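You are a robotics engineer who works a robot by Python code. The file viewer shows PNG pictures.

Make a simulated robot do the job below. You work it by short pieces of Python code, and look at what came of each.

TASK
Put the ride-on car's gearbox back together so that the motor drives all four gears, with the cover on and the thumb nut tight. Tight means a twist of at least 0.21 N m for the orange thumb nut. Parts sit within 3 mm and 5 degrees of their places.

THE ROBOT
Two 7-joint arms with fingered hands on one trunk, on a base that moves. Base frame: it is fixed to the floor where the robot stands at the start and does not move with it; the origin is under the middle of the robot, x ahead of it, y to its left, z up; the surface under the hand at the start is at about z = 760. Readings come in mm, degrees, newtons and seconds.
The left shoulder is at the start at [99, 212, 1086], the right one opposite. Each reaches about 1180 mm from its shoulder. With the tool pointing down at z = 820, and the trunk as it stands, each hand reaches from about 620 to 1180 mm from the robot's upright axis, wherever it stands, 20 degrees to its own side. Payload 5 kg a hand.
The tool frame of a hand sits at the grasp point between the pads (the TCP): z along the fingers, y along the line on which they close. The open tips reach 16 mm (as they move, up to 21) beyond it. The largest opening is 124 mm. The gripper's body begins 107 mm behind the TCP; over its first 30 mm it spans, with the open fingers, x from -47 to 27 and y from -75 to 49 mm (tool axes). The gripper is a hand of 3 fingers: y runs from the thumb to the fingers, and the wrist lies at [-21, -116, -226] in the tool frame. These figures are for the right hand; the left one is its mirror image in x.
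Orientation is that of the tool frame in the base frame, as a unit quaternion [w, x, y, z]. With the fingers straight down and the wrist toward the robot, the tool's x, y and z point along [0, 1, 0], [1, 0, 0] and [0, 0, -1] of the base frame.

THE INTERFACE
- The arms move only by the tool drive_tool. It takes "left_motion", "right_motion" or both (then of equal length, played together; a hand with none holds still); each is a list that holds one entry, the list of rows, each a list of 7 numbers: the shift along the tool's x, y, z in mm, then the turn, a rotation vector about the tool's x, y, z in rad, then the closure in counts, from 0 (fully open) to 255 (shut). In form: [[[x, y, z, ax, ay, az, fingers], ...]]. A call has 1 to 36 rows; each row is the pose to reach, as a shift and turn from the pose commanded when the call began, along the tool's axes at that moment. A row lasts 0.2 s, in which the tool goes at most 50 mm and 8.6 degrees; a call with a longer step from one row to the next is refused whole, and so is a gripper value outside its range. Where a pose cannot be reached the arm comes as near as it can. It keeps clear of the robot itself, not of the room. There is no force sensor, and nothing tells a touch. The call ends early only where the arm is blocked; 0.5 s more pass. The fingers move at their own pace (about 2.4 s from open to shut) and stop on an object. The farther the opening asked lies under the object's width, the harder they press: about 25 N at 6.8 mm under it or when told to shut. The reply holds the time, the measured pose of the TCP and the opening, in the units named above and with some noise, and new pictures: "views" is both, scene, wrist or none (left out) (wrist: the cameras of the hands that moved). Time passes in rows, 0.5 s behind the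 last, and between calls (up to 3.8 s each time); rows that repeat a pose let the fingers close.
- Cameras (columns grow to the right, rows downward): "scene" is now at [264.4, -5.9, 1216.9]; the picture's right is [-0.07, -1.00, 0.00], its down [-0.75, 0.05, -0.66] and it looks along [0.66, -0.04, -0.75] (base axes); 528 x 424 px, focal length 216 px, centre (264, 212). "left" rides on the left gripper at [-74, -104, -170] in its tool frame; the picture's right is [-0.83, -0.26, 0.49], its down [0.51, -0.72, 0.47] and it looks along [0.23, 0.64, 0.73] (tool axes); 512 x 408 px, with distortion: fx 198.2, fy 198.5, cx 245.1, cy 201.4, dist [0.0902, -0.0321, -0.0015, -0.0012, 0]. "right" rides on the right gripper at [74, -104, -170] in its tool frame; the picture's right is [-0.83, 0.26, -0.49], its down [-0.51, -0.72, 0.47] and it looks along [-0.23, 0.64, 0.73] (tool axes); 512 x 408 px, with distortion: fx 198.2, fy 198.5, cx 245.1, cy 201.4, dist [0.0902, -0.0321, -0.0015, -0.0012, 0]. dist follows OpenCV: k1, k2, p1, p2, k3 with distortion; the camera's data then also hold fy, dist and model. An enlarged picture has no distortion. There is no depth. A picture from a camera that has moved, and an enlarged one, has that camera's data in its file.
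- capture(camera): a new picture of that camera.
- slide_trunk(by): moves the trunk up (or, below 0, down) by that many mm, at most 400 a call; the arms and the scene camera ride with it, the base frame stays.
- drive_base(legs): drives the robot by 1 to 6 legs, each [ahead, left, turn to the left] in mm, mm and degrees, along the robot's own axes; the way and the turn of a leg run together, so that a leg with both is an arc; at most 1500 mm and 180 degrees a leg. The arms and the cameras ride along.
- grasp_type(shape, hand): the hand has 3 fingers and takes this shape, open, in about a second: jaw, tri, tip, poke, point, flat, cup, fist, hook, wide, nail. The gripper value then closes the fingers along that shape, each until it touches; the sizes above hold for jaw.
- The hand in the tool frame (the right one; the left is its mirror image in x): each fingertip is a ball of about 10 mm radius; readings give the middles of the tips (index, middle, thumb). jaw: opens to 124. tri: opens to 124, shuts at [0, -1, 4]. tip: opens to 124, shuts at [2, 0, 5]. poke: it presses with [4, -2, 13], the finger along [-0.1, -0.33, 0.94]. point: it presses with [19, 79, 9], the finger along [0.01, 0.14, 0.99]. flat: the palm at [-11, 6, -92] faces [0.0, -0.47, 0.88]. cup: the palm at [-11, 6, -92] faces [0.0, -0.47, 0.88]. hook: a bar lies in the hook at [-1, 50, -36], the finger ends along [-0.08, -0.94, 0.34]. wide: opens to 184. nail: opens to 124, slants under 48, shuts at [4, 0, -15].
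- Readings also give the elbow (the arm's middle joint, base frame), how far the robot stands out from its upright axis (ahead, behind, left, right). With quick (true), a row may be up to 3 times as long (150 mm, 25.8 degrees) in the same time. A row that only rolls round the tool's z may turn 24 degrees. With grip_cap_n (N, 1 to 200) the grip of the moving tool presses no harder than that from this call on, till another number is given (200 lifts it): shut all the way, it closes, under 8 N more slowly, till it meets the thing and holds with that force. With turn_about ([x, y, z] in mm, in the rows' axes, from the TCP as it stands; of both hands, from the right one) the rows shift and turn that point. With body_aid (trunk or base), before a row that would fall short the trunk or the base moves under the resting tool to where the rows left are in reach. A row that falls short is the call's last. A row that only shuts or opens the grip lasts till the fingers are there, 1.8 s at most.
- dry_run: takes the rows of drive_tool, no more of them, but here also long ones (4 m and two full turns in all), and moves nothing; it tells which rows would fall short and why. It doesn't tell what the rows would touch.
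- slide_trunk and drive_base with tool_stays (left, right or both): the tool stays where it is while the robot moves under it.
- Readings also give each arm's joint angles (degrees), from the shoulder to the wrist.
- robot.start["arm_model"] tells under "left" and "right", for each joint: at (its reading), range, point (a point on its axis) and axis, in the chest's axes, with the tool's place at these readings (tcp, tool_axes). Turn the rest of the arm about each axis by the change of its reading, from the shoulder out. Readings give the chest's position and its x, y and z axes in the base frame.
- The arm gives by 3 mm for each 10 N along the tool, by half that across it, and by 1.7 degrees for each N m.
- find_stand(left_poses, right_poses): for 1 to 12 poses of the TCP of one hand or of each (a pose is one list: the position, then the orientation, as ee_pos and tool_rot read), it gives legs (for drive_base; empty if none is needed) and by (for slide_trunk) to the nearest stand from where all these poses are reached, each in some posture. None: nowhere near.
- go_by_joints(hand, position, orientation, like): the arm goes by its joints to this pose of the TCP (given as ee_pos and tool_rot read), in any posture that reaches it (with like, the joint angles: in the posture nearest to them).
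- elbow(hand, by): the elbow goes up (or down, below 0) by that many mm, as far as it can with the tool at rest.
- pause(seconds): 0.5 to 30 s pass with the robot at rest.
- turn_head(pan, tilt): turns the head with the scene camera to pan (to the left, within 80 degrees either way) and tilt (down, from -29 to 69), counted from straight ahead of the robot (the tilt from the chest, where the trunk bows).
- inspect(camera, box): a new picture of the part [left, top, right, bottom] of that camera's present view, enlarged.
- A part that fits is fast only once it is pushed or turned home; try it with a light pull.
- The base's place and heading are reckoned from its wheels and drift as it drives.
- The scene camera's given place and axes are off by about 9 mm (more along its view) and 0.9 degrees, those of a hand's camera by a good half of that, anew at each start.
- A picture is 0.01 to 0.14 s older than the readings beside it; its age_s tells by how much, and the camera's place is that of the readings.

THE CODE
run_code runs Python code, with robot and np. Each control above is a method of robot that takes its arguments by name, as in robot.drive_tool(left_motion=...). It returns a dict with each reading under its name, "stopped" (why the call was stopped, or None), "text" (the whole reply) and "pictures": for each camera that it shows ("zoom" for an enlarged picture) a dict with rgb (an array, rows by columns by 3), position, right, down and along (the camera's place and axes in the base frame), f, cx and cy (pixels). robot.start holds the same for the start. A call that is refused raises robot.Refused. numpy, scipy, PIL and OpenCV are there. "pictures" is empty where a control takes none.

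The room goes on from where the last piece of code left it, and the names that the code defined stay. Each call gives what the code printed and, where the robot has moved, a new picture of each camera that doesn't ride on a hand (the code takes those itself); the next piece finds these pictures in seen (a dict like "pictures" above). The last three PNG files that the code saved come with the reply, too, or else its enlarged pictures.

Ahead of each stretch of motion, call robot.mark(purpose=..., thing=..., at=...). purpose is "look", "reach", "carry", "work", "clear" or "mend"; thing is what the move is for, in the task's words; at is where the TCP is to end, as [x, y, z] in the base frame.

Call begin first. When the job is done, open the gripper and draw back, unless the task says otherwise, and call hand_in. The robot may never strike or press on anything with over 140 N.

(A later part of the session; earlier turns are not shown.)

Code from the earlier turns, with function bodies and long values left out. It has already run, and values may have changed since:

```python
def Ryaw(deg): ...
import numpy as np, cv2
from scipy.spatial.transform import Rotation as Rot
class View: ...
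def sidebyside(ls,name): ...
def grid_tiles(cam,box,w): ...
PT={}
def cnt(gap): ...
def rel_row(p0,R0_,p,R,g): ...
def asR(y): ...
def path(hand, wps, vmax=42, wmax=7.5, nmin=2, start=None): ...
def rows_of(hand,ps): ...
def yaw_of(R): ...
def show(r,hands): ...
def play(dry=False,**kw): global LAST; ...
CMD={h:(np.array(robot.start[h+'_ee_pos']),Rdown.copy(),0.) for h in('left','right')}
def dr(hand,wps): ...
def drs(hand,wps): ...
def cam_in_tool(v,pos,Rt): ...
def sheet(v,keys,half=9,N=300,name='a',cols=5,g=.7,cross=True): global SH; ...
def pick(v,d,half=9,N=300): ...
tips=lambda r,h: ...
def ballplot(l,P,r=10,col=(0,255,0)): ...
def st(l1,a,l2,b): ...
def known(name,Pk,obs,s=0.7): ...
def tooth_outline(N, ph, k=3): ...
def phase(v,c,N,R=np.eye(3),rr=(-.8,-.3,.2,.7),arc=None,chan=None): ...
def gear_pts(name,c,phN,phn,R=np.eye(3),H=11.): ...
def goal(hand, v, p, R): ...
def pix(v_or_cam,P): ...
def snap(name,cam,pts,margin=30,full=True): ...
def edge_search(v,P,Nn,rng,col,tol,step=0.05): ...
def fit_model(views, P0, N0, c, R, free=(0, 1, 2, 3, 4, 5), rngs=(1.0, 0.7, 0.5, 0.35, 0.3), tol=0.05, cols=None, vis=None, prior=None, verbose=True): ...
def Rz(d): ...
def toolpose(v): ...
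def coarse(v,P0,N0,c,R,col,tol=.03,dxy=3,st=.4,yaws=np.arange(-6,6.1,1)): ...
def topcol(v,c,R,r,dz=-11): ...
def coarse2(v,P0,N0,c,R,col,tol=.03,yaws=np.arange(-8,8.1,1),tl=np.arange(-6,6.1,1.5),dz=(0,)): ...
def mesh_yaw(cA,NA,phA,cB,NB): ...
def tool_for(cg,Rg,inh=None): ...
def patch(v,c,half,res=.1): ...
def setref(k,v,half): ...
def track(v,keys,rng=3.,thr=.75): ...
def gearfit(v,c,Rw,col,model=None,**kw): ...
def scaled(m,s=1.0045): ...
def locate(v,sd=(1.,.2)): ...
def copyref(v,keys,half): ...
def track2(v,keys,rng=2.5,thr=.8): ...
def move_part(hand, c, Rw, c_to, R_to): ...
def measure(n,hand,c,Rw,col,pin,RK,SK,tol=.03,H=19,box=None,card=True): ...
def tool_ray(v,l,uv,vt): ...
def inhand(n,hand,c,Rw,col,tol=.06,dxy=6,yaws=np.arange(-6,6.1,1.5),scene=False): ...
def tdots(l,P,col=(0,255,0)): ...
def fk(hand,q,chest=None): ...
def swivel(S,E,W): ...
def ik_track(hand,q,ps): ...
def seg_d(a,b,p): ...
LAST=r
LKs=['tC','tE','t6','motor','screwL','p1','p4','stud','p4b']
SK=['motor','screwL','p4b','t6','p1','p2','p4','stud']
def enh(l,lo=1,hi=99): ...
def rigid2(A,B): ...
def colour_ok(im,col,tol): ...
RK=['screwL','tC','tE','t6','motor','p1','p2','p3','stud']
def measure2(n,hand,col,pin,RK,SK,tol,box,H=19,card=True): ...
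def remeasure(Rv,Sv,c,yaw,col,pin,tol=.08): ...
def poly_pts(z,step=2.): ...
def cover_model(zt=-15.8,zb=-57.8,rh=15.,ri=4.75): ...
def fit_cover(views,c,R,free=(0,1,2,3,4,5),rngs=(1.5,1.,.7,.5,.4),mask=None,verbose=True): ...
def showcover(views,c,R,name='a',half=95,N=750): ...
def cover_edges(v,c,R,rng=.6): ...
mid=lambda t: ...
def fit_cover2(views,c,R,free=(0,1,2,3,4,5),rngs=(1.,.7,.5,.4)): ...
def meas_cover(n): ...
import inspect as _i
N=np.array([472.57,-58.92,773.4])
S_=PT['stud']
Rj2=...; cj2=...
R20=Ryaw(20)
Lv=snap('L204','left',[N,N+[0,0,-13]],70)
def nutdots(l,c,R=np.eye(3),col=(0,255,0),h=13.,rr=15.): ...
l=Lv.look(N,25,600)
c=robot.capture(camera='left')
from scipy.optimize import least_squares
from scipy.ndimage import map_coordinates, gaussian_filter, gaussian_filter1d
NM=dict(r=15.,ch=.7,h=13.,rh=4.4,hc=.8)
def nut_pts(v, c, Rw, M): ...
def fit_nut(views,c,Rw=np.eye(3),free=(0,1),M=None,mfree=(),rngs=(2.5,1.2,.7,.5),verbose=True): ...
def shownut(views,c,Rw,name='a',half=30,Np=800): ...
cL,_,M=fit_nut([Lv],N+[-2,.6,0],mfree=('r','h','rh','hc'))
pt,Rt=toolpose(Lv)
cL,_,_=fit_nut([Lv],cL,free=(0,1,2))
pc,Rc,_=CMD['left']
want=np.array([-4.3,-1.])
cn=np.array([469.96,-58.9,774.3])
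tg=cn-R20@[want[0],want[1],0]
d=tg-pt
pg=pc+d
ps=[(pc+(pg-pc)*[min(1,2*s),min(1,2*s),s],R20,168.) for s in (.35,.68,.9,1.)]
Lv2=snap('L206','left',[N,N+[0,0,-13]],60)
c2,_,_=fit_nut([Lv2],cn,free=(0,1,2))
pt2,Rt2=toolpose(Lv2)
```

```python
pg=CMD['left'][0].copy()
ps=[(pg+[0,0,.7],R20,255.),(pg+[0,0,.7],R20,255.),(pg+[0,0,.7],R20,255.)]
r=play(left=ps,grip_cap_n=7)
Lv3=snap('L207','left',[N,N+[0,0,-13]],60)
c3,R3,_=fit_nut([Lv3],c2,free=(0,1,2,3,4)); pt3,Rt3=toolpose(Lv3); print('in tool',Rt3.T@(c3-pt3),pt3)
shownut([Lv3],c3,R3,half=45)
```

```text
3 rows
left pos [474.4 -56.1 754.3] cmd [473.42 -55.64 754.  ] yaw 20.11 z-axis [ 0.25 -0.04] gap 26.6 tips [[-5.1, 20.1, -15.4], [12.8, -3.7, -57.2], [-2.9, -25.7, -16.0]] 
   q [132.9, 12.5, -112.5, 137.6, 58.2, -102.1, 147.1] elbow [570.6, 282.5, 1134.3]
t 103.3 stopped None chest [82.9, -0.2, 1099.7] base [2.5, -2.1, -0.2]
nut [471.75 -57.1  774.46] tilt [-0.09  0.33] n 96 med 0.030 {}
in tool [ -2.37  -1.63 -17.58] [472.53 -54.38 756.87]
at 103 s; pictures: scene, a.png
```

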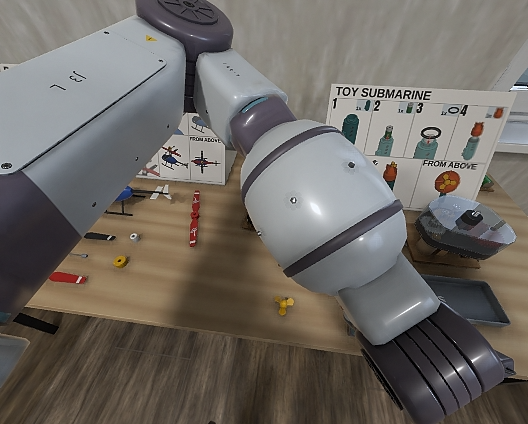

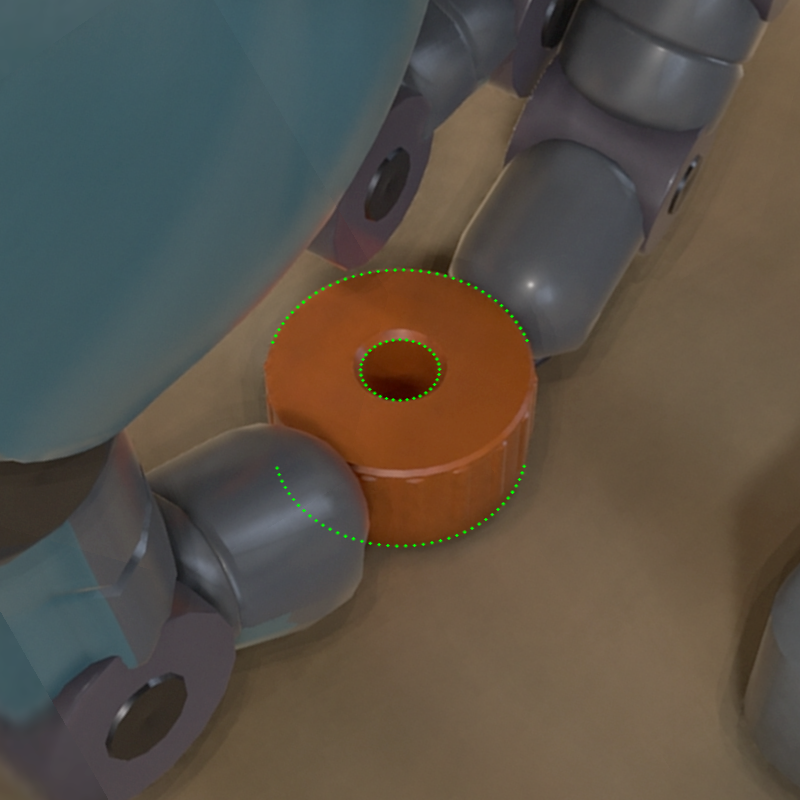

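```python
INN=np.array([-3.2,-2.8,-19.3])
Y0=40
RY=Ryaw(Y0); ph=np.array([S_[0],S_[1],0])-RY@[INN[0],INN[1],0]; ph[2]=906
pg=CMD['left'][0].copy()
robot.mark(purpose='carry',thing='orange thumb nut',at=[float(ph[0]),float(ph[1]),886.])
ps=[(pg+[0,0,d],R20,255.) for d in (4,11,19,29,42)]
r=play(left=ps,grip_cap_n=9)
Lv4=snap('L208','left',[N+[0,0,42],N+[0,0,29]],50)
c4,R4,_=fit_nut([Lv4],c3+[0,0,41],free=(0,1,2,3,4)); pt4,Rt4=toolpose(Lv4); print('in tool',Rt4.T@(c4-pt4),np.degrees(Rt4.T@R4[:,2]),pt4)
shownut([Lv4],c4,R4,half=45)
psL=path('left',[((495,-73,845),22,255),((560,-125,895),28,255),((635,-190,918),35,255),((ph[0]-8,ph[1]+7,913),39.5,255),(ph,Y0,255)],vmax=36,nmin=1)
n=len(psL); pr,Rr,g=CMD['right']
sm=lambda s:s*s*(3-2*s)
psR=[(pr+(np.array([610,-520,925.])-pr)*sm(min(1,(i+1)/9)),Ryaw(-20+40*sm(min(1,(i+1)/9))),168.) for i in range(n)]
for p,R_,g in psL: print(np.round(p),round(yaw_of(R_),1),g)
print(play(left=psL,right=psR,dry=True)['text'])
```

```text
5 rows
left pos [471.6 -54.8 796.6] cmd [473.42 -55.64 796.  ] yaw 20.04 z-axis [ 0.09 -0.07] gap 23.2 tips [[-4.8, 20.7, -13.8], [12.3, -2.1, -70.6], [-2.9, -23.8, -16.5]] 
   q [136.0, 13.6, -108.0, 139.2, 63.5, -103.2, 145.8] elbow [565.7, 292.7, 1160.2]
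t 104.8 stopped None chest [82.8, 0.2, 1099.3] base [2.5, -2.1, -0.2]
nut [469.64 -57.43 815.42] tilt [1.77 0.99] n 91 med 0.031 {}
in tool [ -2.21  -1.07 -17.56] [  0.03   1.85 -57.27] [469.88 -55.09 797.85]
[478. -59. 810.] 20.4 255.0
[488. -68. 834.] 21.4 255.0
[505. -81. 856.] 22.9 255.0
[526. -97. 875.] 24.8 255.0
[ 549. -116.  890.] 27.0 255.0
[ 572. -135.  901.] 29.1 255.0
[ 596. -156.  910.] 31.3 255.0
[ 620. -177.  917.] 33.6 255.0
[ 644. -198.  918.] 35.9 255.0
[ 670. -219.  916.] 38.3 255.0
[ 686. -232.  912.] 39.6 255.0
[ 692. -238.  906.] 40.0 255.0
12 rows: right hand would fall short: row 8, 9, 10, 11, 12 (row 8: joint 7 at its end (1 is at the shoulder); short by 5.0 mm and 4.0 degrees; another posture of the arm reaches the last pose; with body_aid the robot looks for a place from which the rows are in reach)
left fingertips at the last pose, as now bent (base frame): [[711.0, -227.0, 919.0], [683.0, -229.0, 976.0], [676.0, -254.0, 922.0]]
right fingertips at the last pose, as now bent (base frame): [[638.0, -507.0, 939.0], [611.0, -534.0, 982.0], [579.0, -529.0, 941.0]]
right hand would fall short: row 8, 9, 10, 11, 12 (row 8: joint 7 at its end (1 is at the shoulder); short by 5.0 mm and 4.0 degrees; another posture of the arm reaches the last pose; with body_aid the robot looks for a place from which the rows are in reach)
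left fingertips at the last pose, as now bent (base frame): [[711.0, -227.0, 919.0], [683.0, -229.0, 976.0], [676.0, -254.0, 922.0]]
right fingertips at the last pose, as now bent (base frame): [[638.0, -507.0, 939.0], [611.0, -534.0, 982.0], [579.0, -529.0, 941.0]]
at 105 s; pictures: scene, a.png
```

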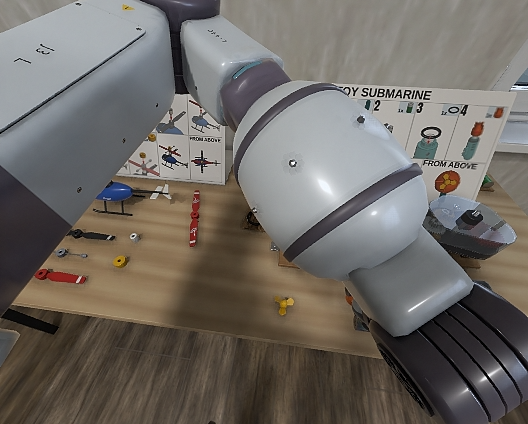

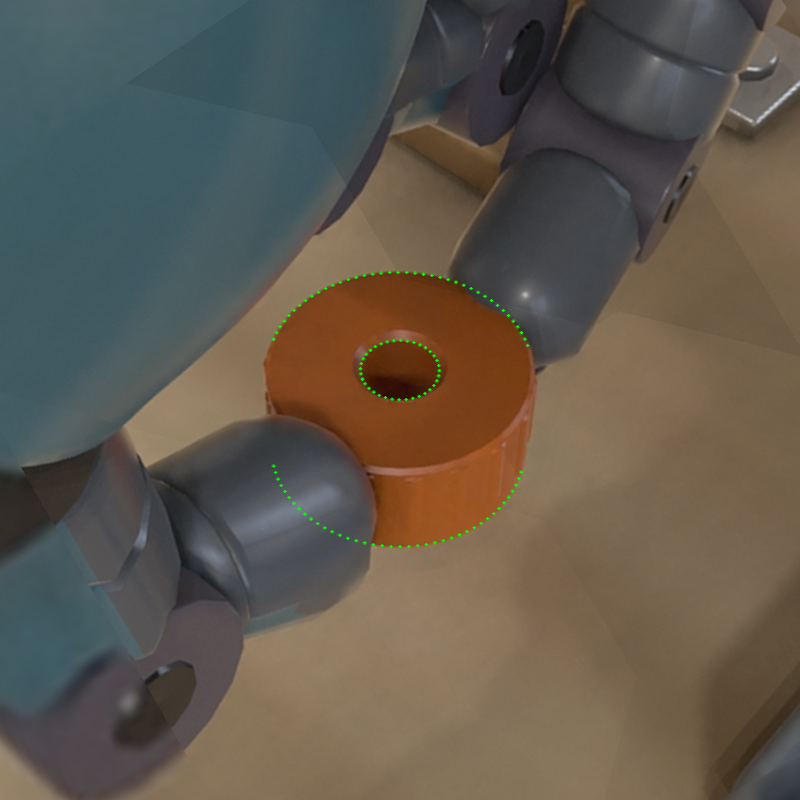

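```python
def camuv(p,yaw,X):
    R=Ryaw(yaw); c=np.array(p)+R@[74,-104,-170]; d=R.T@(np.array(X)-c)
    a=np.array([-.23,.64,.73])@d; x=np.array([-.83,.26,-.49])@d/a; y=np.array([-.51,-.72,.47])@d/a; r2=x*x+y*y; k=1+.0902*r2-.0321*r2*r2
    return np.round([245+198*x*k,201+198*y*k]),np.round(c),round(np.hypot(*(c-S_)[:2]))
for p,y in [((590,-470,925),-20),((600,-510,925),0),((610,-510,925),5),((600,-510,930),8),((620,-520,940),8),((590,-500,935),5)]:
    psR=[(pr+(np.array(p,float)-pr)*sm(min(1,(i+1)/8)),Ryaw(-20+(y+20)*sm(min(1,(i+1)/8))),168.) for i in range(n)]
    print(p,y,camuv(p,y,S_),play(left=psL,right=psR,dry=True)['text'].split('\n')[0][:100])
```

```text
12 rows: every row is in reach
left fingertips at the last pose, as now bent (base frame): [[711.0, -227.0, 919.0], [683.0, -229.0, 976.0], [676.0, -254.0, 922.0]]
right fingertips at the last pose, as now bent (base frame): [[620.0, -478.0, 939.0], [582.0, -481.0, 982.0], [561.0, -457.0, 941.0]]
(590, -470, 925) -20 (array([  1., 102.]), array([ 518., -365., 1095.]), 214) every row is in reach
12 rows: every row is in reach
left fingertips at the last pose, as now bent (base frame): [[711.0, -227.0, 919.0], [683.0, -229.0, 976.0], [676.0, -254.0, 922.0]]
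right fingertips at the last pose, as now bent (base frame): [[631.0, -508.0, 939.0], [596.0, -524.0, 982.0], [568.0, -508.0, 941.0]]
(600, -510, 925) 0 (array([51., 61.]), array([ 496., -436., 1095.]), 276) every row is in reach
12 rows: every row is in reach
left fingertips at the last pose, as now bent (base frame): [[711.0, -227.0, 919.0], [683.0, -229.0, 976.0], [676.0, -254.0, 922.0]]
right fingertips at the last pose, as now bent (base frame): [[641.0, -505.0, 939.0], [607.0, -524.0, 982.0], [578.0, -510.0, 941.0]]
(610, -510, 925) 5 (array([69., 63.]), array([ 500., -445., 1095.]), 280) every row is in reach
12 rows: every row is in reach
left fingertips at the last pose, as now bent (base frame): [[711.0, -227.0, 919.0], [683.0, -229.0, 976.0], [676.0, -254.0, 922.0]]
right fingertips at the last pose, as now bent (base frame): [[631.0, -503.0, 944.0], [598.0, -524.0, 987.0], [568.0, -512.0, 946.0]]
(600, -510, 930) 8 (array([92., 66.]), array([ 487., -451., 1100.]), 293) every row is in reach
12 rows: every row is in reach
left fingertips at the last pose, as now bent (base frame): [[711.0, -227.0, 919.0], [683.0, -229.0, 976.0], [676.0, -254.0, 922.0]]
right fingertips at the last pose, as now bent (base frame): [[651.0, -513.0, 954.0], [618.0, -534.0, 997.0], [588.0, -522.0, 956.0]]
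(620, -520, 940) 8 (array([69., 71.]), array([ 507., -461., 1110.]), 287) every row is in reach
12 rows: every row is in reach
left fingertips at the last pose, as now bent (base frame): [[711.0, -227.0, 919.0], [683.0, -229.0, 976.0], [676.0, -254.0, 922.0]]
right fingertips at the last pose, as now bent (base frame): [[621.0, -495.0, 949.0], [587.0, -514.0, 992.0], [558.0, -500.0, 951.0]]
(590, -500, 935) 5 (array([93., 73.]), array([ 480., -435., 1105.]), 287) every row is in reach
at 105 s; pictures: scene
```

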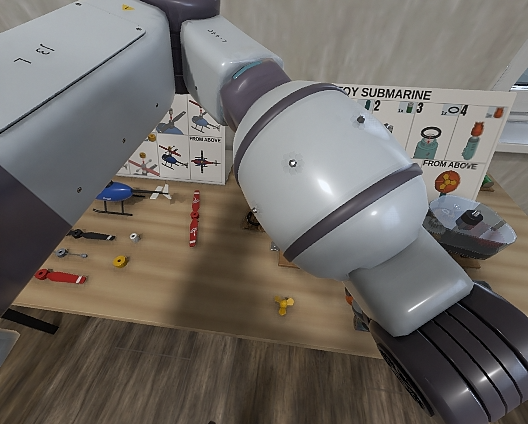

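```python
INN=np.array([-3.1,-2.2,-19.2]); AXN=np.array([0.0,np.radians(1.85),-1]); AXN/=np.linalg.norm(AXN)
def Rlev(yaw,a=None):
    a=AXN if a is None else a
    w=np.cross(a,[0,0,-1.]); return Ryaw(yaw)@Rot.from_rotvec(w).as_matrix()
RY=Rlev(Y0); print(RY@AXN)
ph=np.array([S_[0],S_[1],899.33+10+13.7])-RY@INN
psL=path('left',[((495,-73,845),Rlev(22),255),((560,-125,895),Rlev(28),255),((635,-190,917),Rlev(35),255),((ph[0]-8,ph[1]+7,911),Rlev(39.5),255),(ph,RY,255)],vmax=36,nmin=1)
n=len(psL)
psR=[(pr+(np.array([605,-510,925.])-pr)*sm(min(1,(i+1)/7)),Ryaw(-20+25*sm(min(1,(i+1)/7))),168.) for i in range(n)]
r=play(left=psL,right=psR)
def views_nut(n,right=True):
    Lv=View('L%d'%n,'left',grid_tiles('left',(170,100,490,408),86),read=LAST)
    Sv=snap('S%d'%n,'scene',[PT['p1'],PT['p4']+[0,0,50],PT['screwL'],PT['stud']+[0,0,30]],28,full=False)
    Rv=snap('R%d'%n,'right',[PT['stud']+[0,0,30],PT['p4'],PT['p3'],PT['p1'],PT['p4']+[0,-40,-50]],30,full=False)
    return Lv,Sv,Rv
Lv,Sv,Rv=views_nut(209)
sidebyside([v.look(S_+[0,0,5],45,640).gain(.8) for v in (Lv,Sv,Rv)],'a')
```

```text
[0. 0. 1.]
12 rows
left pos [ 693.5 -236.7  904.3] cmd [ 692.22 -237.58  903.91] yaw 40.05 z-axis [1.5  1.32] gap 23.2 tips [[-4.8, 20.7, -13.8], [12.3, -2.1, -70.6], [-2.9, -23.8, -16.5]] 
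   q [138.9, -4.6, -98.8, 88.8, 73.8, -106.6, 129.3] elbow [567.0, 134.7, 1190.5]
right pos [ 606.8 -512.1  924. ] cmd [ 605. -510.  925.] yaw 4.78 z-axis [ 0.09 -0.24] gap 41.5 tips [[3.3, 30.5, -14.7], [-13.8, -3.8, -56.5], [2.7, -32.5, -15.7]] 
   q [87.1, 99.2, -47.2, 120.8, -96.7, 56.0, -156.8] elbow [74.1, -688.4, 1140.3]
t 107.8 stopped None chest [83.8, -0.1, 1100.7] base [2.5, -2.1, -0.2]
at 108 s; pictures: scene, a.png
```

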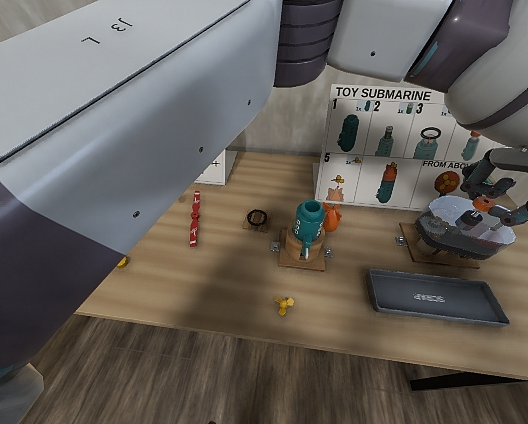

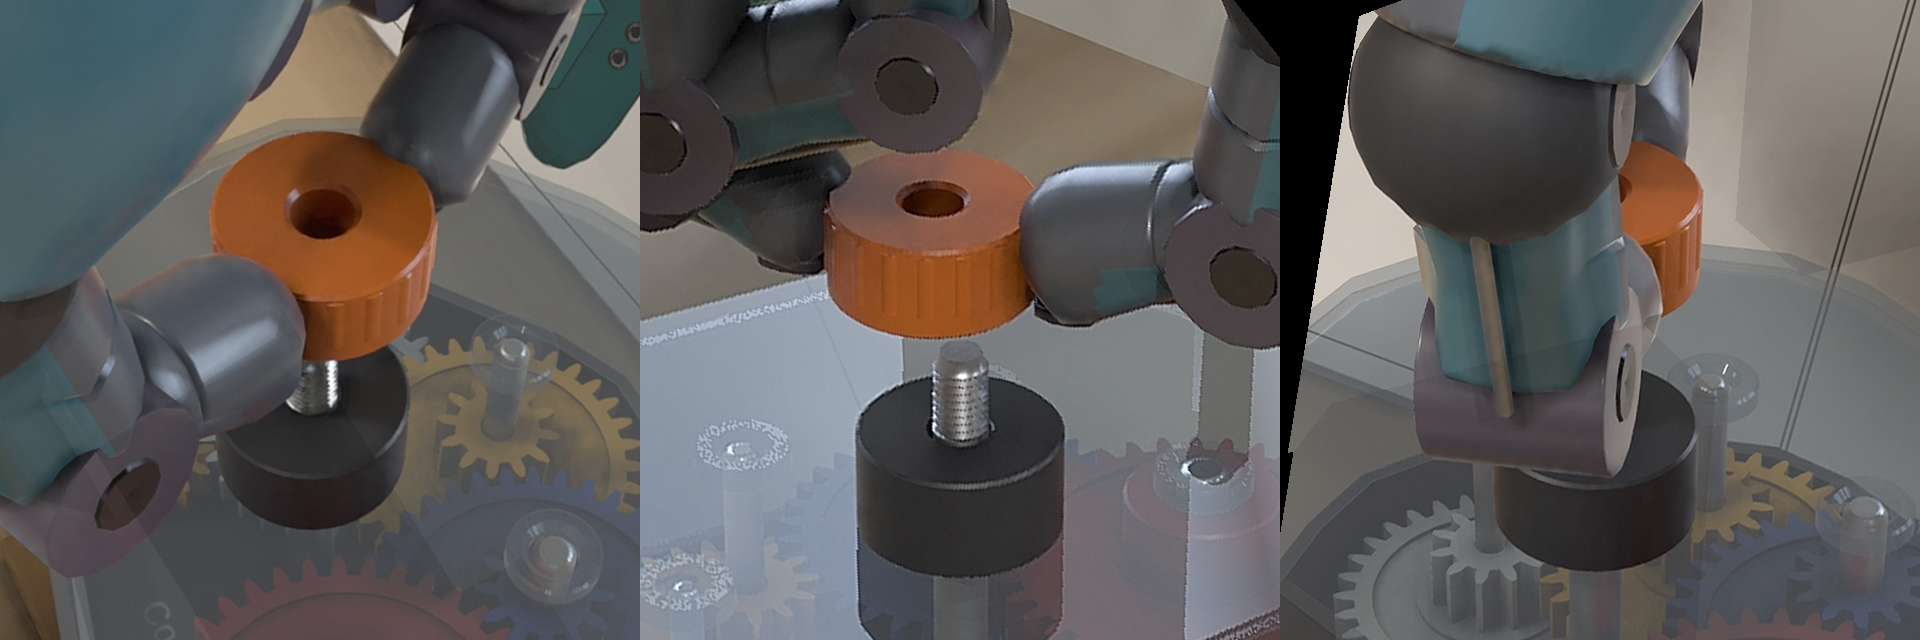

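```python
CV=(cj2.copy(),Rj2.copy())
track2(Sv,SK,2.5,.7); locate(Sv,(.5,.06))
track2(Lv,LKs,4,.65); track2(Rv,RK,4,.65)
for v in (Lv,Sv,Rv):
    try:
        c,Rw=fit_cover2([v],*CV,rngs=(3,2,1.4,1,.7,.5,.4))
    except Exception as e: print(e)
showcover([Lv,Rv],*CV)
```

```text
S209 [('motor', 0.86, (-0.16, -0.09)), ('screwL', 0.96, (-0.11, -0.04)), ('p4b', 'no', 0.43), ('t6', 0.89, (-0.12, -0.06)), ('p1', 0.82, (-0.2, -0.09)), ('p2', 0.85, (-0.14, -0.12)), ('p4', 0.84, (-0.25, -0.03)), ('stud', 'no', 0.56)]
locate S209 6 rms 0.10 [-0.03 -0.06  0.02 -0.   -0.   -0.01] []
L209 [('tC', 0.9, (-1.33, 0.18)), ('tE', 'no', 0.26), ('t6', 'no', 0.13), ('motor', 'no', 0.15), ('screwL', 'no', 0.18), ('p1', 'no', 0.27), ('p4', 'no', 0.58), ('stud', 'no', 0.49)]
R209 [('screwL', 'out'), ('tC', 0.93, (-0.7, 0.17)), ('tE', 0.94, (-0.65, 0.27)), ('t6', 'no', 0.62), ('motor', 0.85, (-0.76, -0.03)), ('p1', 'no', 0.56), ('p2', 'no', 0.54), ('p3', 'no', 0.61), ('stud', 'no', 0.48)]
cover [('L209', 126, 0.25)] c [ 690.79 -241.22  885.63] off stud [ -1.19   0.44 -31.99] rim z 828.5 tilt [-0.22  0.36] yaw -0.13
cover [('S209', 143, 0.15)] c [ 691.91 -241.7   885.68] off stud [ -0.09   0.13 -31.94] rim z 828.6 tilt [-0.16 -0.23] yaw -0.23
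cover [('R209', 153, 0.19)] c [ 691.23 -241.55  885.99] off stud [ -0.81   0.15 -31.64] rim z 828.9 tilt [-0.07  0.2 ] yaw -0.35
(views, c, R, free=(0, 1, 2, 3, 4, 5), rngs=(1.0, 0.7, 0.5, 0.4))
at 108 s; pictures: a.png
```

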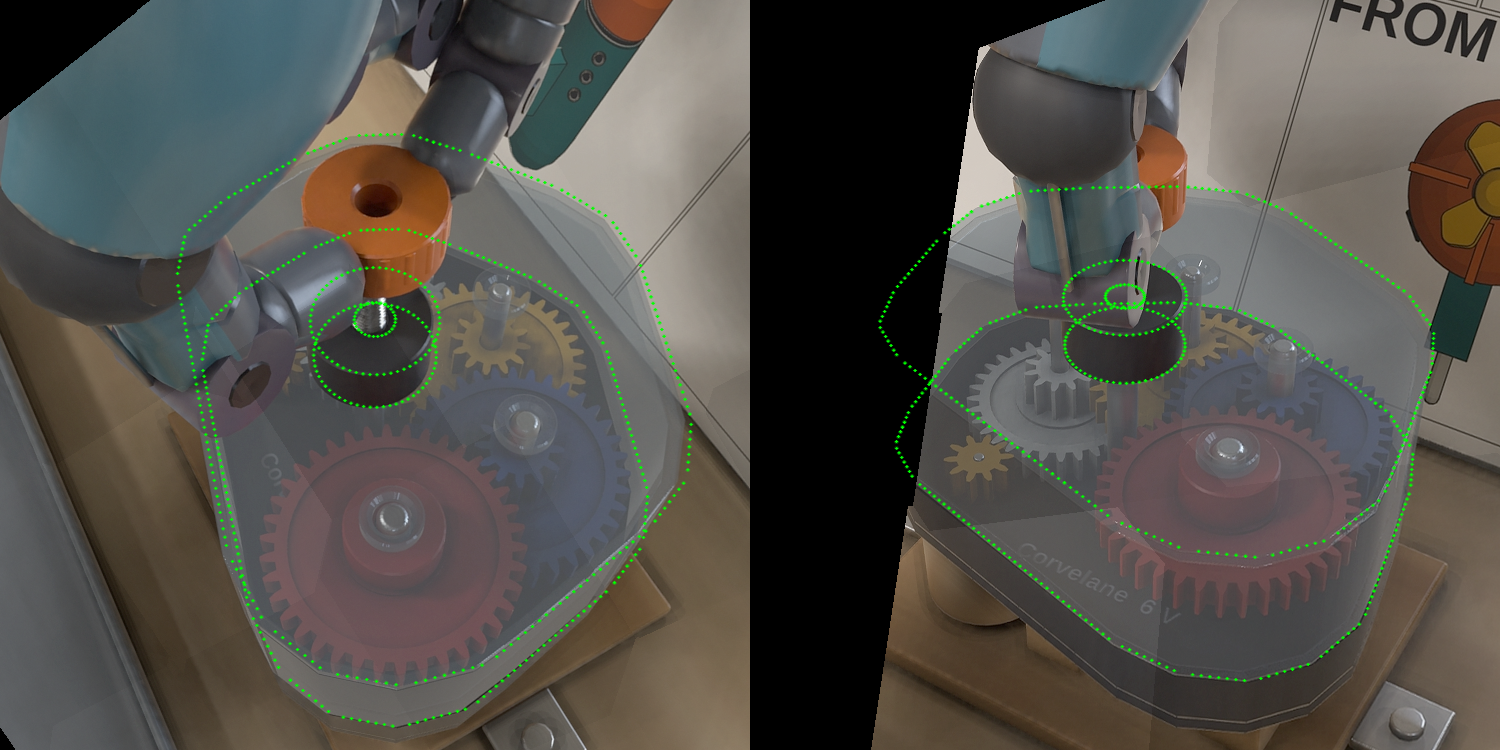

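```python
import io,contextlib
CV=(np.array([692.1,-241.6,885.65]),Rz(-0.3) if np.shape(Rz(0))==(3,3) else None); print(CV[1])
def anchor(v):
    with contextlib.redirect_stdout(io.StringIO()) as s:
        c,_=fit_cover2([v],*CV,free=(0,1,2),rngs=(3,2,1.4,1,.7,.5,.4))
    v.d=np.array(v.d,float); v.d[:3]+=v.R0.T@(CV[0]-c); print(s.getvalue()[:32],'shift',CV[0]-c)
anchor(Lv); anchor(Rv)
pt,Rt=toolpose(Lv); print('tool',pt,pt-CMD['left'][0])
c0=pt+Rt@INN
ca,Ra,_=fit_nut([Lv],c0,free=(0,1,2,3,4),rngs=(3,2,1.2,.7,.5))
cb,Rb,M=fit_nut([Lv,Sv],ca,Ra,free=(0,1,2,3,4),mfree=('r','h','rh'))
print('in tool',Rt.T@(cb-pt),np.degrees(Rt.T@Rb[:,2])); print('bottom - stud',cb-Rb[:,2]*M['h']-S_)
NM.update(M); shownut([Lv,Sv,Rv],cb,Rb,Np=640)
```

```text
[[ 1.    0.01  0.  ]
 [-0.01  1.   -0.  ]
 [-0.    0.    1.  ]]
cover [('L209', 119, 0.28)] c [  shift [ 1.14 -0.12 -0.01]
cover [('R209', 134, 0.24)] c [  shift [ 0.71 -0.12 -0.14]
tool [ 694.16 -235.61  905.92] [1.94 1.97 2.01]
nut [ 694.09 -239.77  925.01] tilt [0.08 0.84] n 92 med 0.034 {}
nut [ 694.35 -238.68  923.73] tilt [-0.23  0.14] n 197 med 0.043 {'r': np.float64(15.0), 'h': np.float64(13.62), 'rh': np.float64(4.31)}
in tool [ -2.45  -1.24 -17.86] [  0.34   1.81 -57.27]
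bottom - stud [ 2.35  3.05 10.78]
at 108 s; pictures: a.png
```

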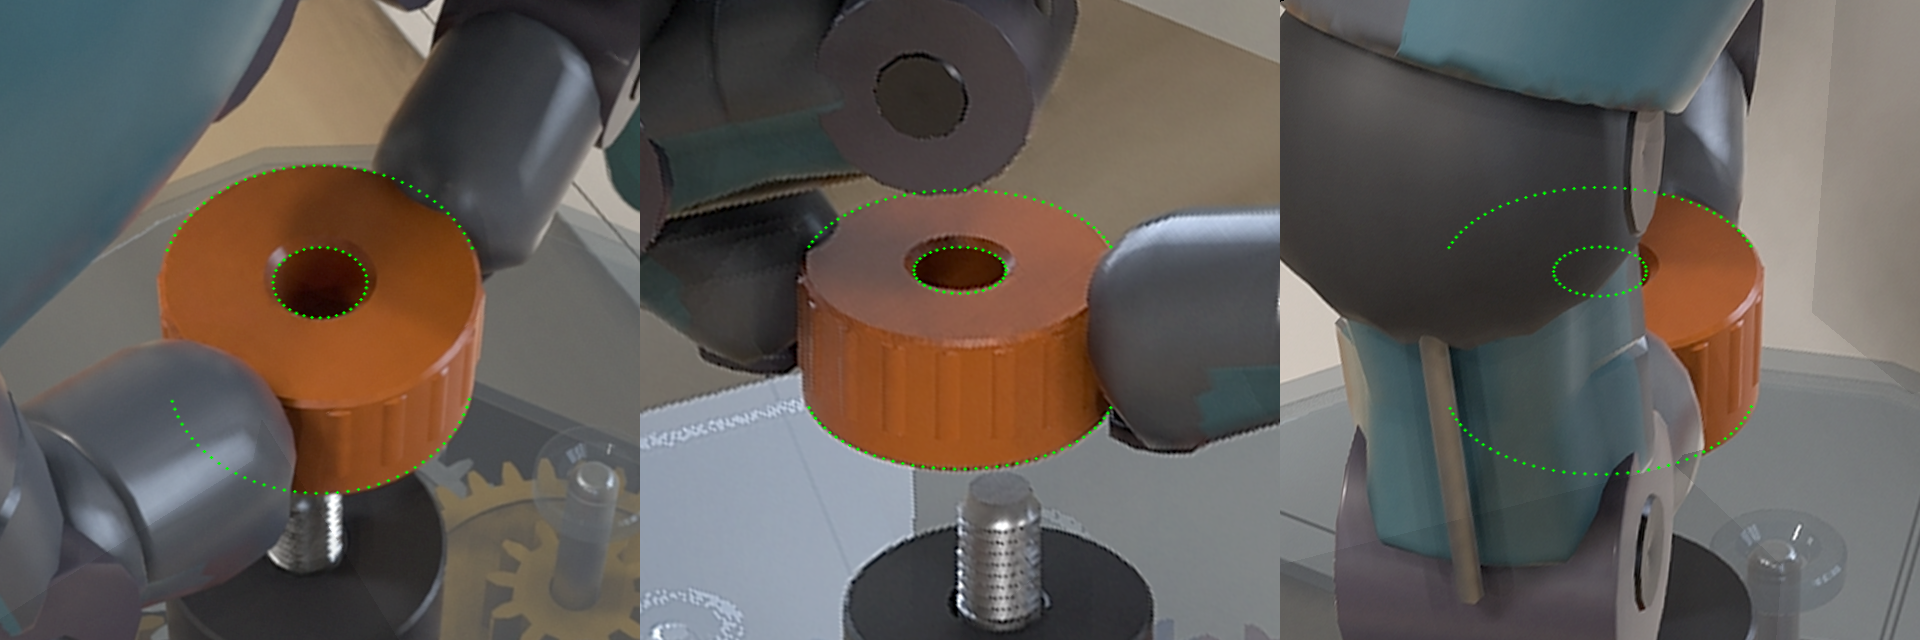

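```python
INN=np.array([-2.45,-1.24,-17.86])
pc,Rc,_=CMD['left']; d=np.array([-2.35,-3.05,-9.3])
ps=[(pc+d*[a,a,b],Rc,255.) for a,b in ((.7,.4),(1,.8),(1,1))]
r=play(left=ps)
def meas_nut(n,c0=None,show=True,use='LS'):
    Lv,Sv,Rv=views_nut(n)
    with contextlib.redirect_stdout(io.StringIO()):
        track2(Sv,SK,2.5,.7); locate(Sv,(.5,.06))
    anchor(Lv); anchor(Rv); pt,Rt=toolpose(Lv)
    c0=pt+Rt@INN if c0 is None else c0
    vs=[dict(L=Lv,S=Sv,R=Rv)[k] for k in use]
    c,Rw,_=fit_nut(vs,c0,free=(0,1,2,3,4),rngs=(3,2,1.2,.7,.5))
    print('tool-cmd',pt-CMD['left'][0],'tool yaw %.2f'%yaw_of(Rt),'in tool',Rt.T@(c-pt),np.degrees(Rt.T@Rw[:,2])[:2]); b=c-Rw[:,2]*NM['h']
    print('bottom - stud',b-S_,'over knob %.2f'%(b[2]-885.65))
    if show: shownut([Lv,Sv,Rv],c,Rw,Np=640)
    return c,Rw,Lv,Sv,Rv
c,Rw,Lv,Sv,Rv=meas_nut(210)
```

```text
3 rows
left pos [ 691.5 -238.3  893.7] cmd [ 689.87 -240.63  894.61] yaw 40.05 z-axis [1.5  1.32] gap 23.2 tips [[-4.8, 20.7, -13.8], [12.3, -2.1, -70.6], [-2.9, -23.8, -16.5]] 
   q [138.2, -5.0, -99.2, 88.9, 73.3, -106.4, 130.0] elbow [562.4, 134.5, 1183.3]
t 108.8 stopped None chest [83.7, -0.4, 1100.7] base [2.5, -2.1, -0.2]
cover [('L210', 94, 0.4)] c [ 69 shift [ 0.63 -0.47  0.73]
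cover [('R210', 116, 0.16)] c [  shift [ 0.68 -0.12 -0.21]
nut [ 690.88 -241.88  913.87] tilt [-0.2   0.09] n 185 med 0.061 {}
tool-cmd [0.85 1.81 1.45] tool yaw 39.89 in tool [ -2.46  -1.26 -17.86] [0.16 1.78]
bottom - stud [-1.13 -0.14  0.92] over knob 14.60
at 109 s; pictures: scene, a.png
```

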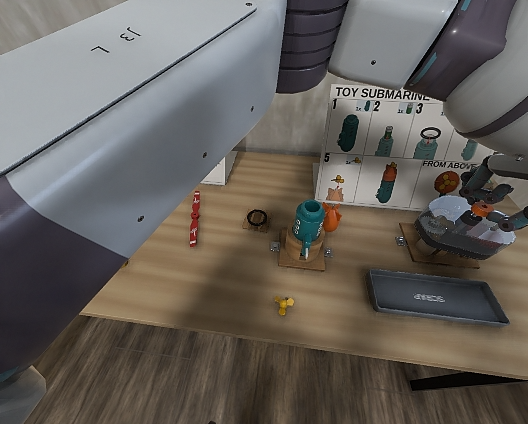

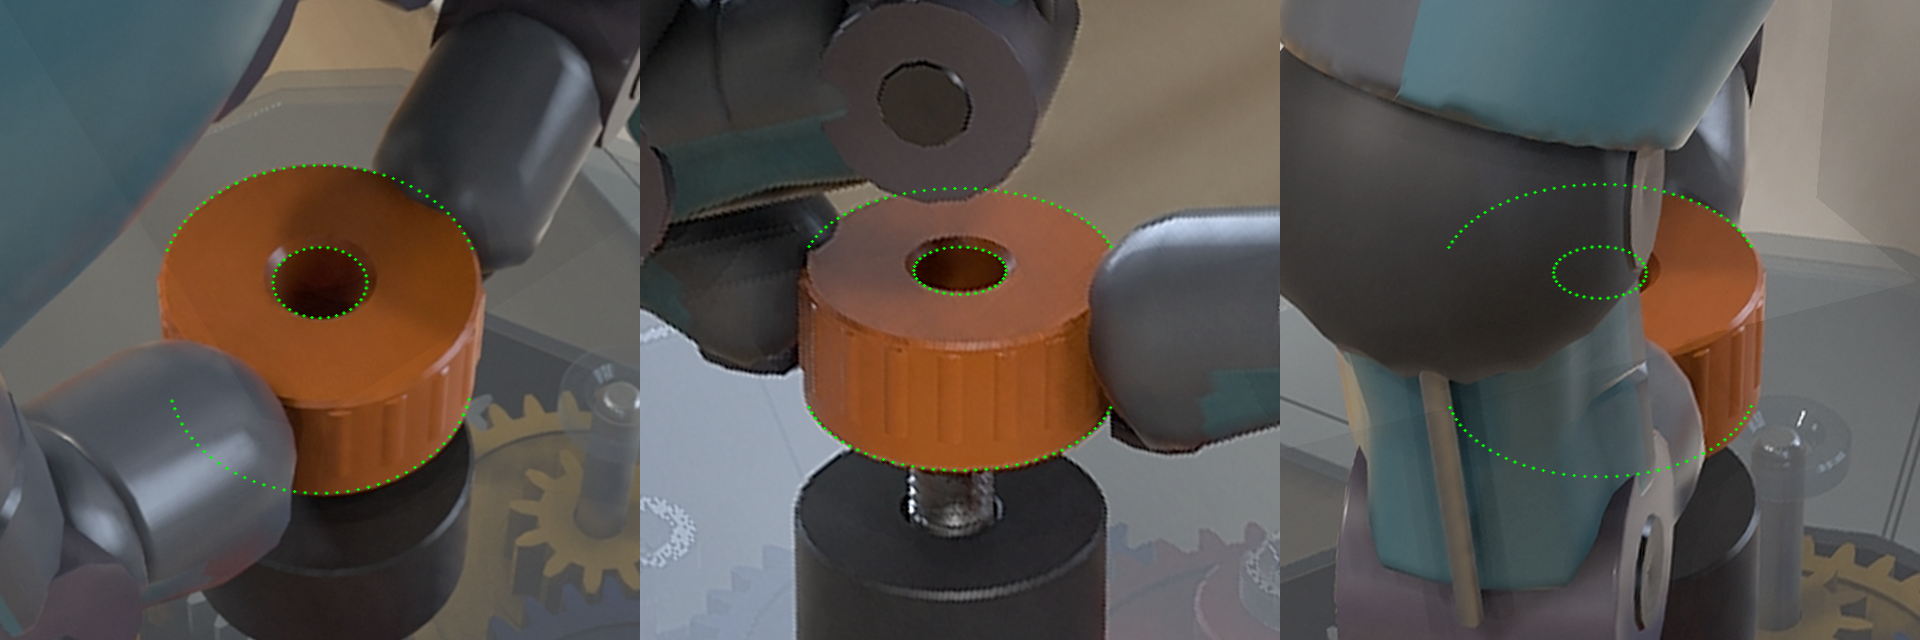

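```python
pc,Rc,_=CMD['left']; d=np.array([0.9,0.1,-5.5])
ps=[(pc+d*[a,a,b],Rc,255.) for a,b in ((1,.25),(1,.65),(1,1))]
r=play(left=ps)
c,Rw,Lv,Sv,Rv=meas_nut(211)
```

```text
3 rows
left pos [ 692.4 -238.1  888.4] cmd [ 690.77 -240.53  889.11] yaw 40.05 z-axis [1.5  1.32] gap 22.8 tips [[-5.6, 20.1, -14.8], [12.3, -2.1, -70.6], [-1.6, -24.2, -15.6]] 
   q [137.7, -5.0, -99.4, 89.0, 72.9, -106.3, 130.2] elbow [563.2, 133.4, 1180.0]
t 109.9 stopped None chest [83.9, -0.5, 1100.7] base [2.5, -2.1, -0.2]
cover [('L211', 103, 0.37)] c [  shift [0.85 0.22 0.39]
cover [('R211', 124, 0.24)] c [  shift [ 0.49 -0.28  0.25]
nut [ 690.82 -241.69  907.42] tilt [-1.83 -0.21] n 172 med 0.050 {}
tool-cmd [0.32 2.11 0.71] tool yaw 39.83 in tool [ -2.33  -1.72 -17.66] [1.03 0.34]
bottom - stud [-0.8   0.13 -5.52] over knob 8.15
at 110 s; pictures: scene, a.png
```

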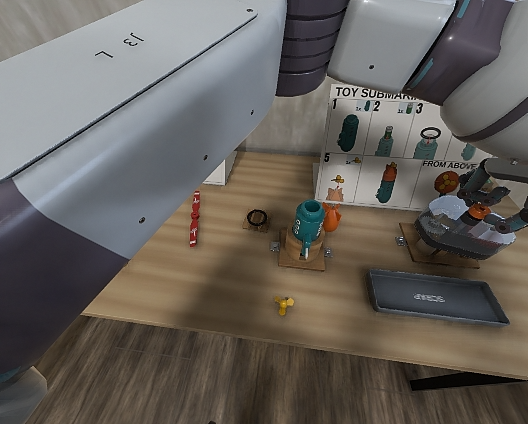

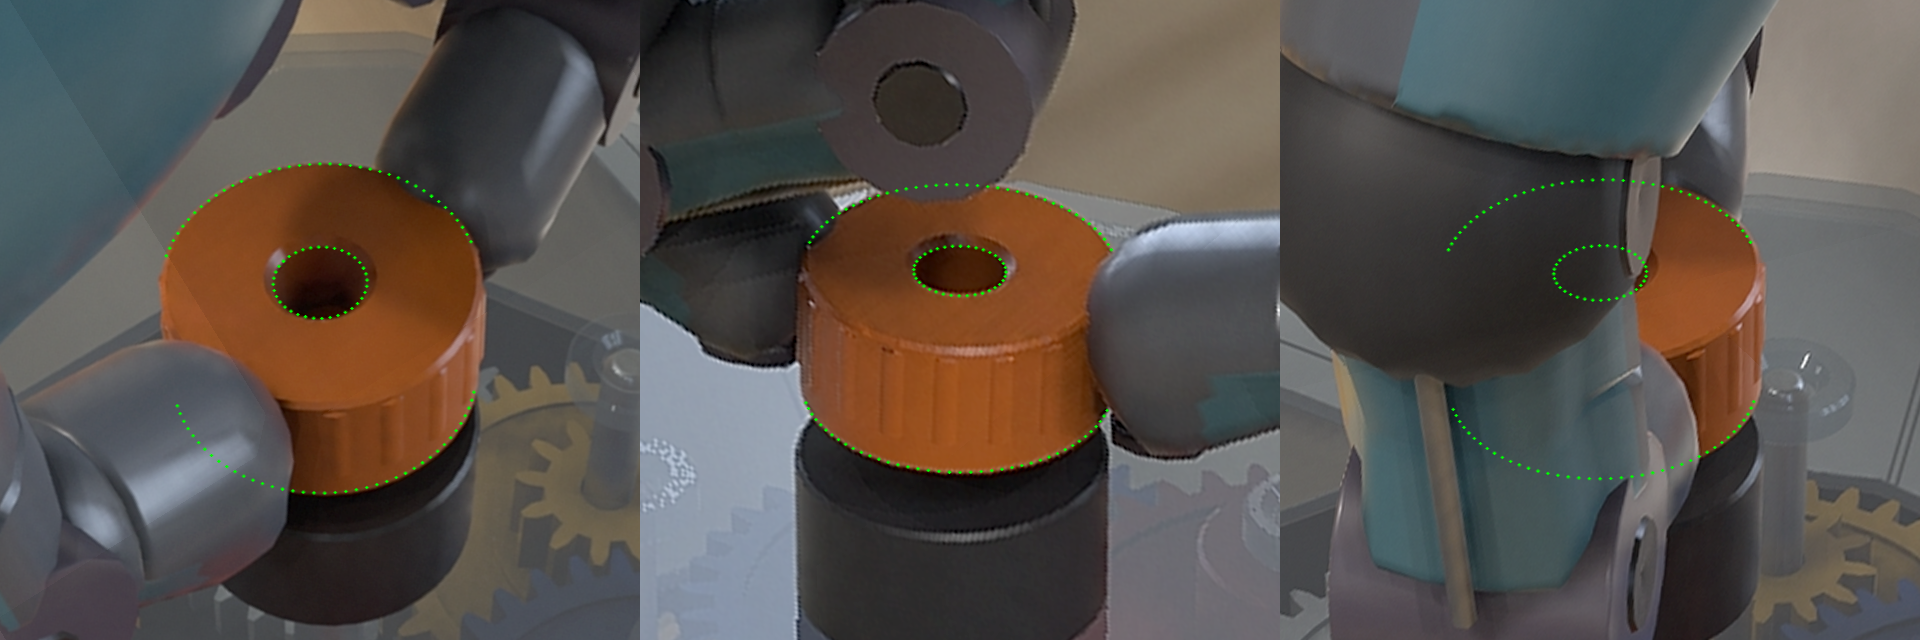

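```python
INN=np.array([-2.35,-1.7,-17.7])
def offs(yaw): return np.array([np.interp(yaw,[-45,40],[-.5,.5]),np.interp(yaw,[-45,40],[.5,1.9]),0.])
def turnpose(yaw,z,g=255.,off=None):
    R=Ryaw(yaw); p=np.array([S_[0],S_[1],0])-R@[INN[0],INN[1],0]-(offs(yaw) if off is None else off); p[2]=z; return (p,R,float(g))
print(CMD['left'][0],turnpose(40,889)[0])
robot.mark(purpose='work',thing='orange thumb nut',at=[692.,-242.,882.])
ys=[34,20,0,-20,-38,-50]; zs=np.linspace(888.8,887.4,len(ys))
ps=[turnpose(y,z) for y,z in zip(ys,zs)]
print(play(left=ps,dry=True)['text'].split('\n')[0])
try:
    r=play(left=ps,grip_cap_n=14)
    c,Rw,Lv,Sv,Rv=meas_nut(212)
except robot.Refused as e: print('refused',e)
```

```text
[ 690.77 -240.53  889.11] [ 691.35 -240.77  889.  ]
6 rows: every row is in reach
left fingertips at the last pose, as now bent (base frame): [[704.0, -260.0, 902.0], [703.0, -232.0, 958.0], [678.0, -224.0, 903.0]]
every row is in reach
6 rows
left pos [ 695.8 -242.4  887.3] cmd [ 695.45 -242.06  887.4 ] yaw -50.12 z-axis [0.36 0.01] gap 22.7 tips [[-5.6, 20.1, -14.8], [12.3, -2.1, -70.6], [-2.7, -23.9, -15.8]] 
   q [133.6, 14.7, -94.8, 101.0, 71.2, -56.8, 43.9] elbow [568.6, 299.7, 1139.1]
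t 111.6 stopped None chest [83.4, 0.1, 1095.6] base [2.5, -2.1, -0.2]
cover [('L212', 119, 0.15)] c [  shift [ 1.19 -0.64  1.  ]
cover [('R212', 140, 0.19)] c [  shift [ 0.54 -1.09 -0.17]
nut [ 691.86 -241.46  905.49] tilt [0.72 0.65] n 171 med 0.086 {}
tool-cmd [0.02 0.99 0.5 ] tool yaw -50.19 in tool [ -2.96  -1.95 -17.6 ] [1.18 0.15]
bottom - stud [-0.37  0.15 -7.46] over knob 6.22
at 112 s; pictures: scene, a.png
```

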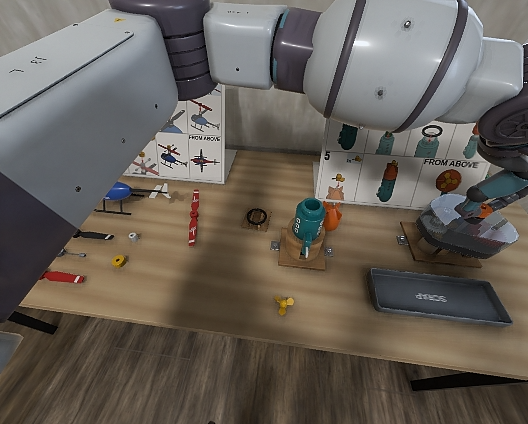

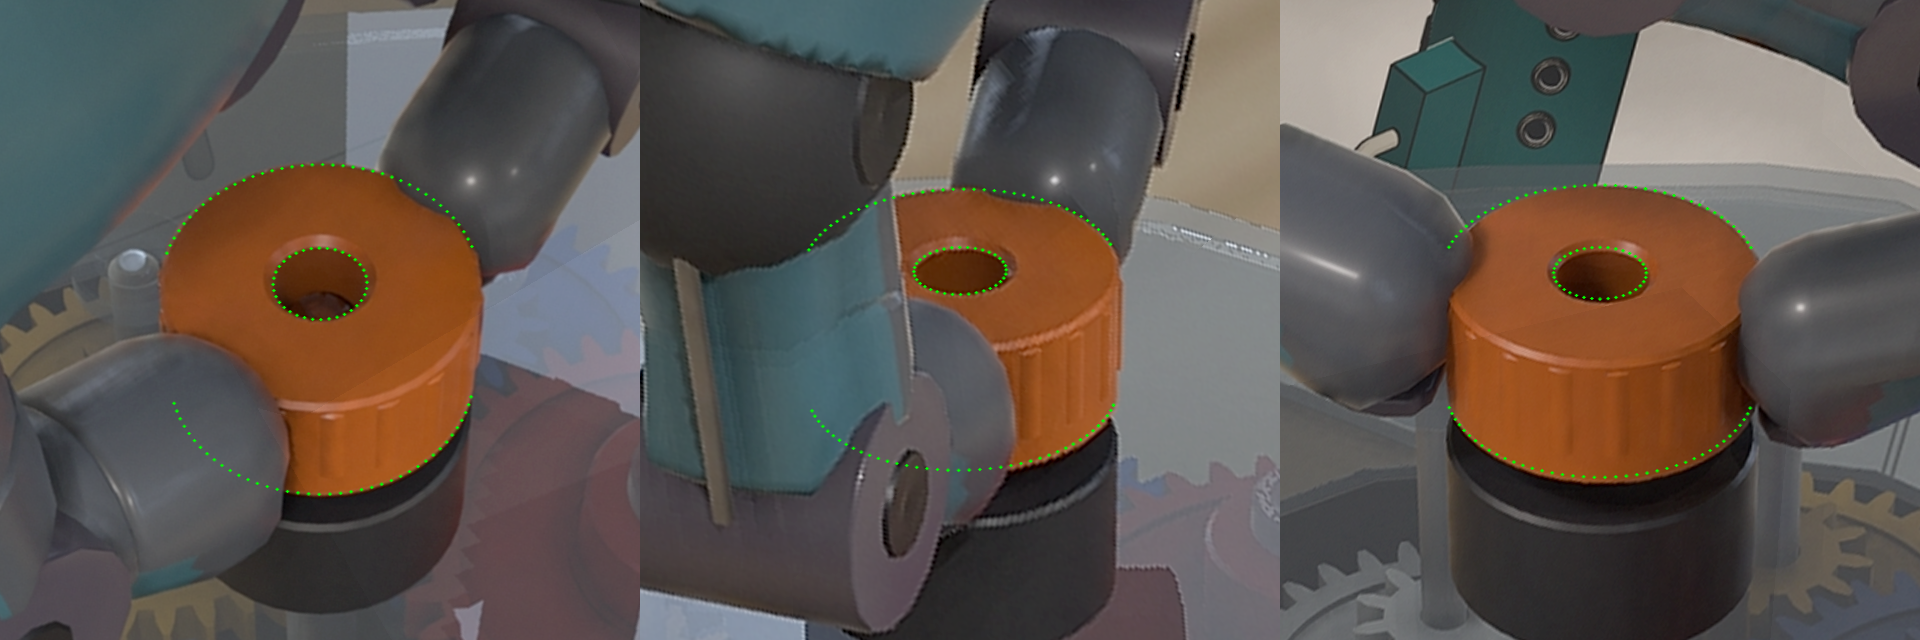

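```python
INN=np.array([-2.8,-1.9,-17.6])
pc,Rc,_=CMD['left']
ps=[(pc+[.15,0,-1.6],Rc,255.),(pc+[.25,0,-3.2],Rc,255.)]
r=play(left=ps)
c,Rw,Lv,Sv,Rv=meas_nut(213,use='LSR')
```

```text
2 rows
left pos [ 695.8 -242.6  886.8] cmd [ 695.7  -242.06  884.2 ] yaw -50.12 z-axis [ 0.22 -0.28] gap 22.8 tips [[-5.6, 20.1, -14.8], [12.3, -2.1, -70.6], [-2.7, -23.9, -15.8]] 
   q [133.4, 14.7, -94.7, 100.9, 71.1, -56.7, 44.2] elbow [567.1, 299.9, 1138.5]
t 112.2 stopped None chest [83.2, 0.6, 1095.6] base [2.5, -2.1, -0.2]
cover [('L213', 119, 0.15)] c [  shift [ 1.13 -0.74  1.02]
cover [('R213', 131, 0.17)] c [  shift [ 1.82  0.22 -0.05]
nut [ 692.07 -241.75  905.11] tilt [0.12 0.01] n 268 med 0.086 {}
tool-cmd [-0.34  0.64  3.24] tool yaw -50.02 in tool [ -2.76  -1.77 -17.68] [0.03 0.35]
bottom - stud [-0.02  0.02 -7.84] over knob 5.84
at 112 s; pictures: scene, a.png
```

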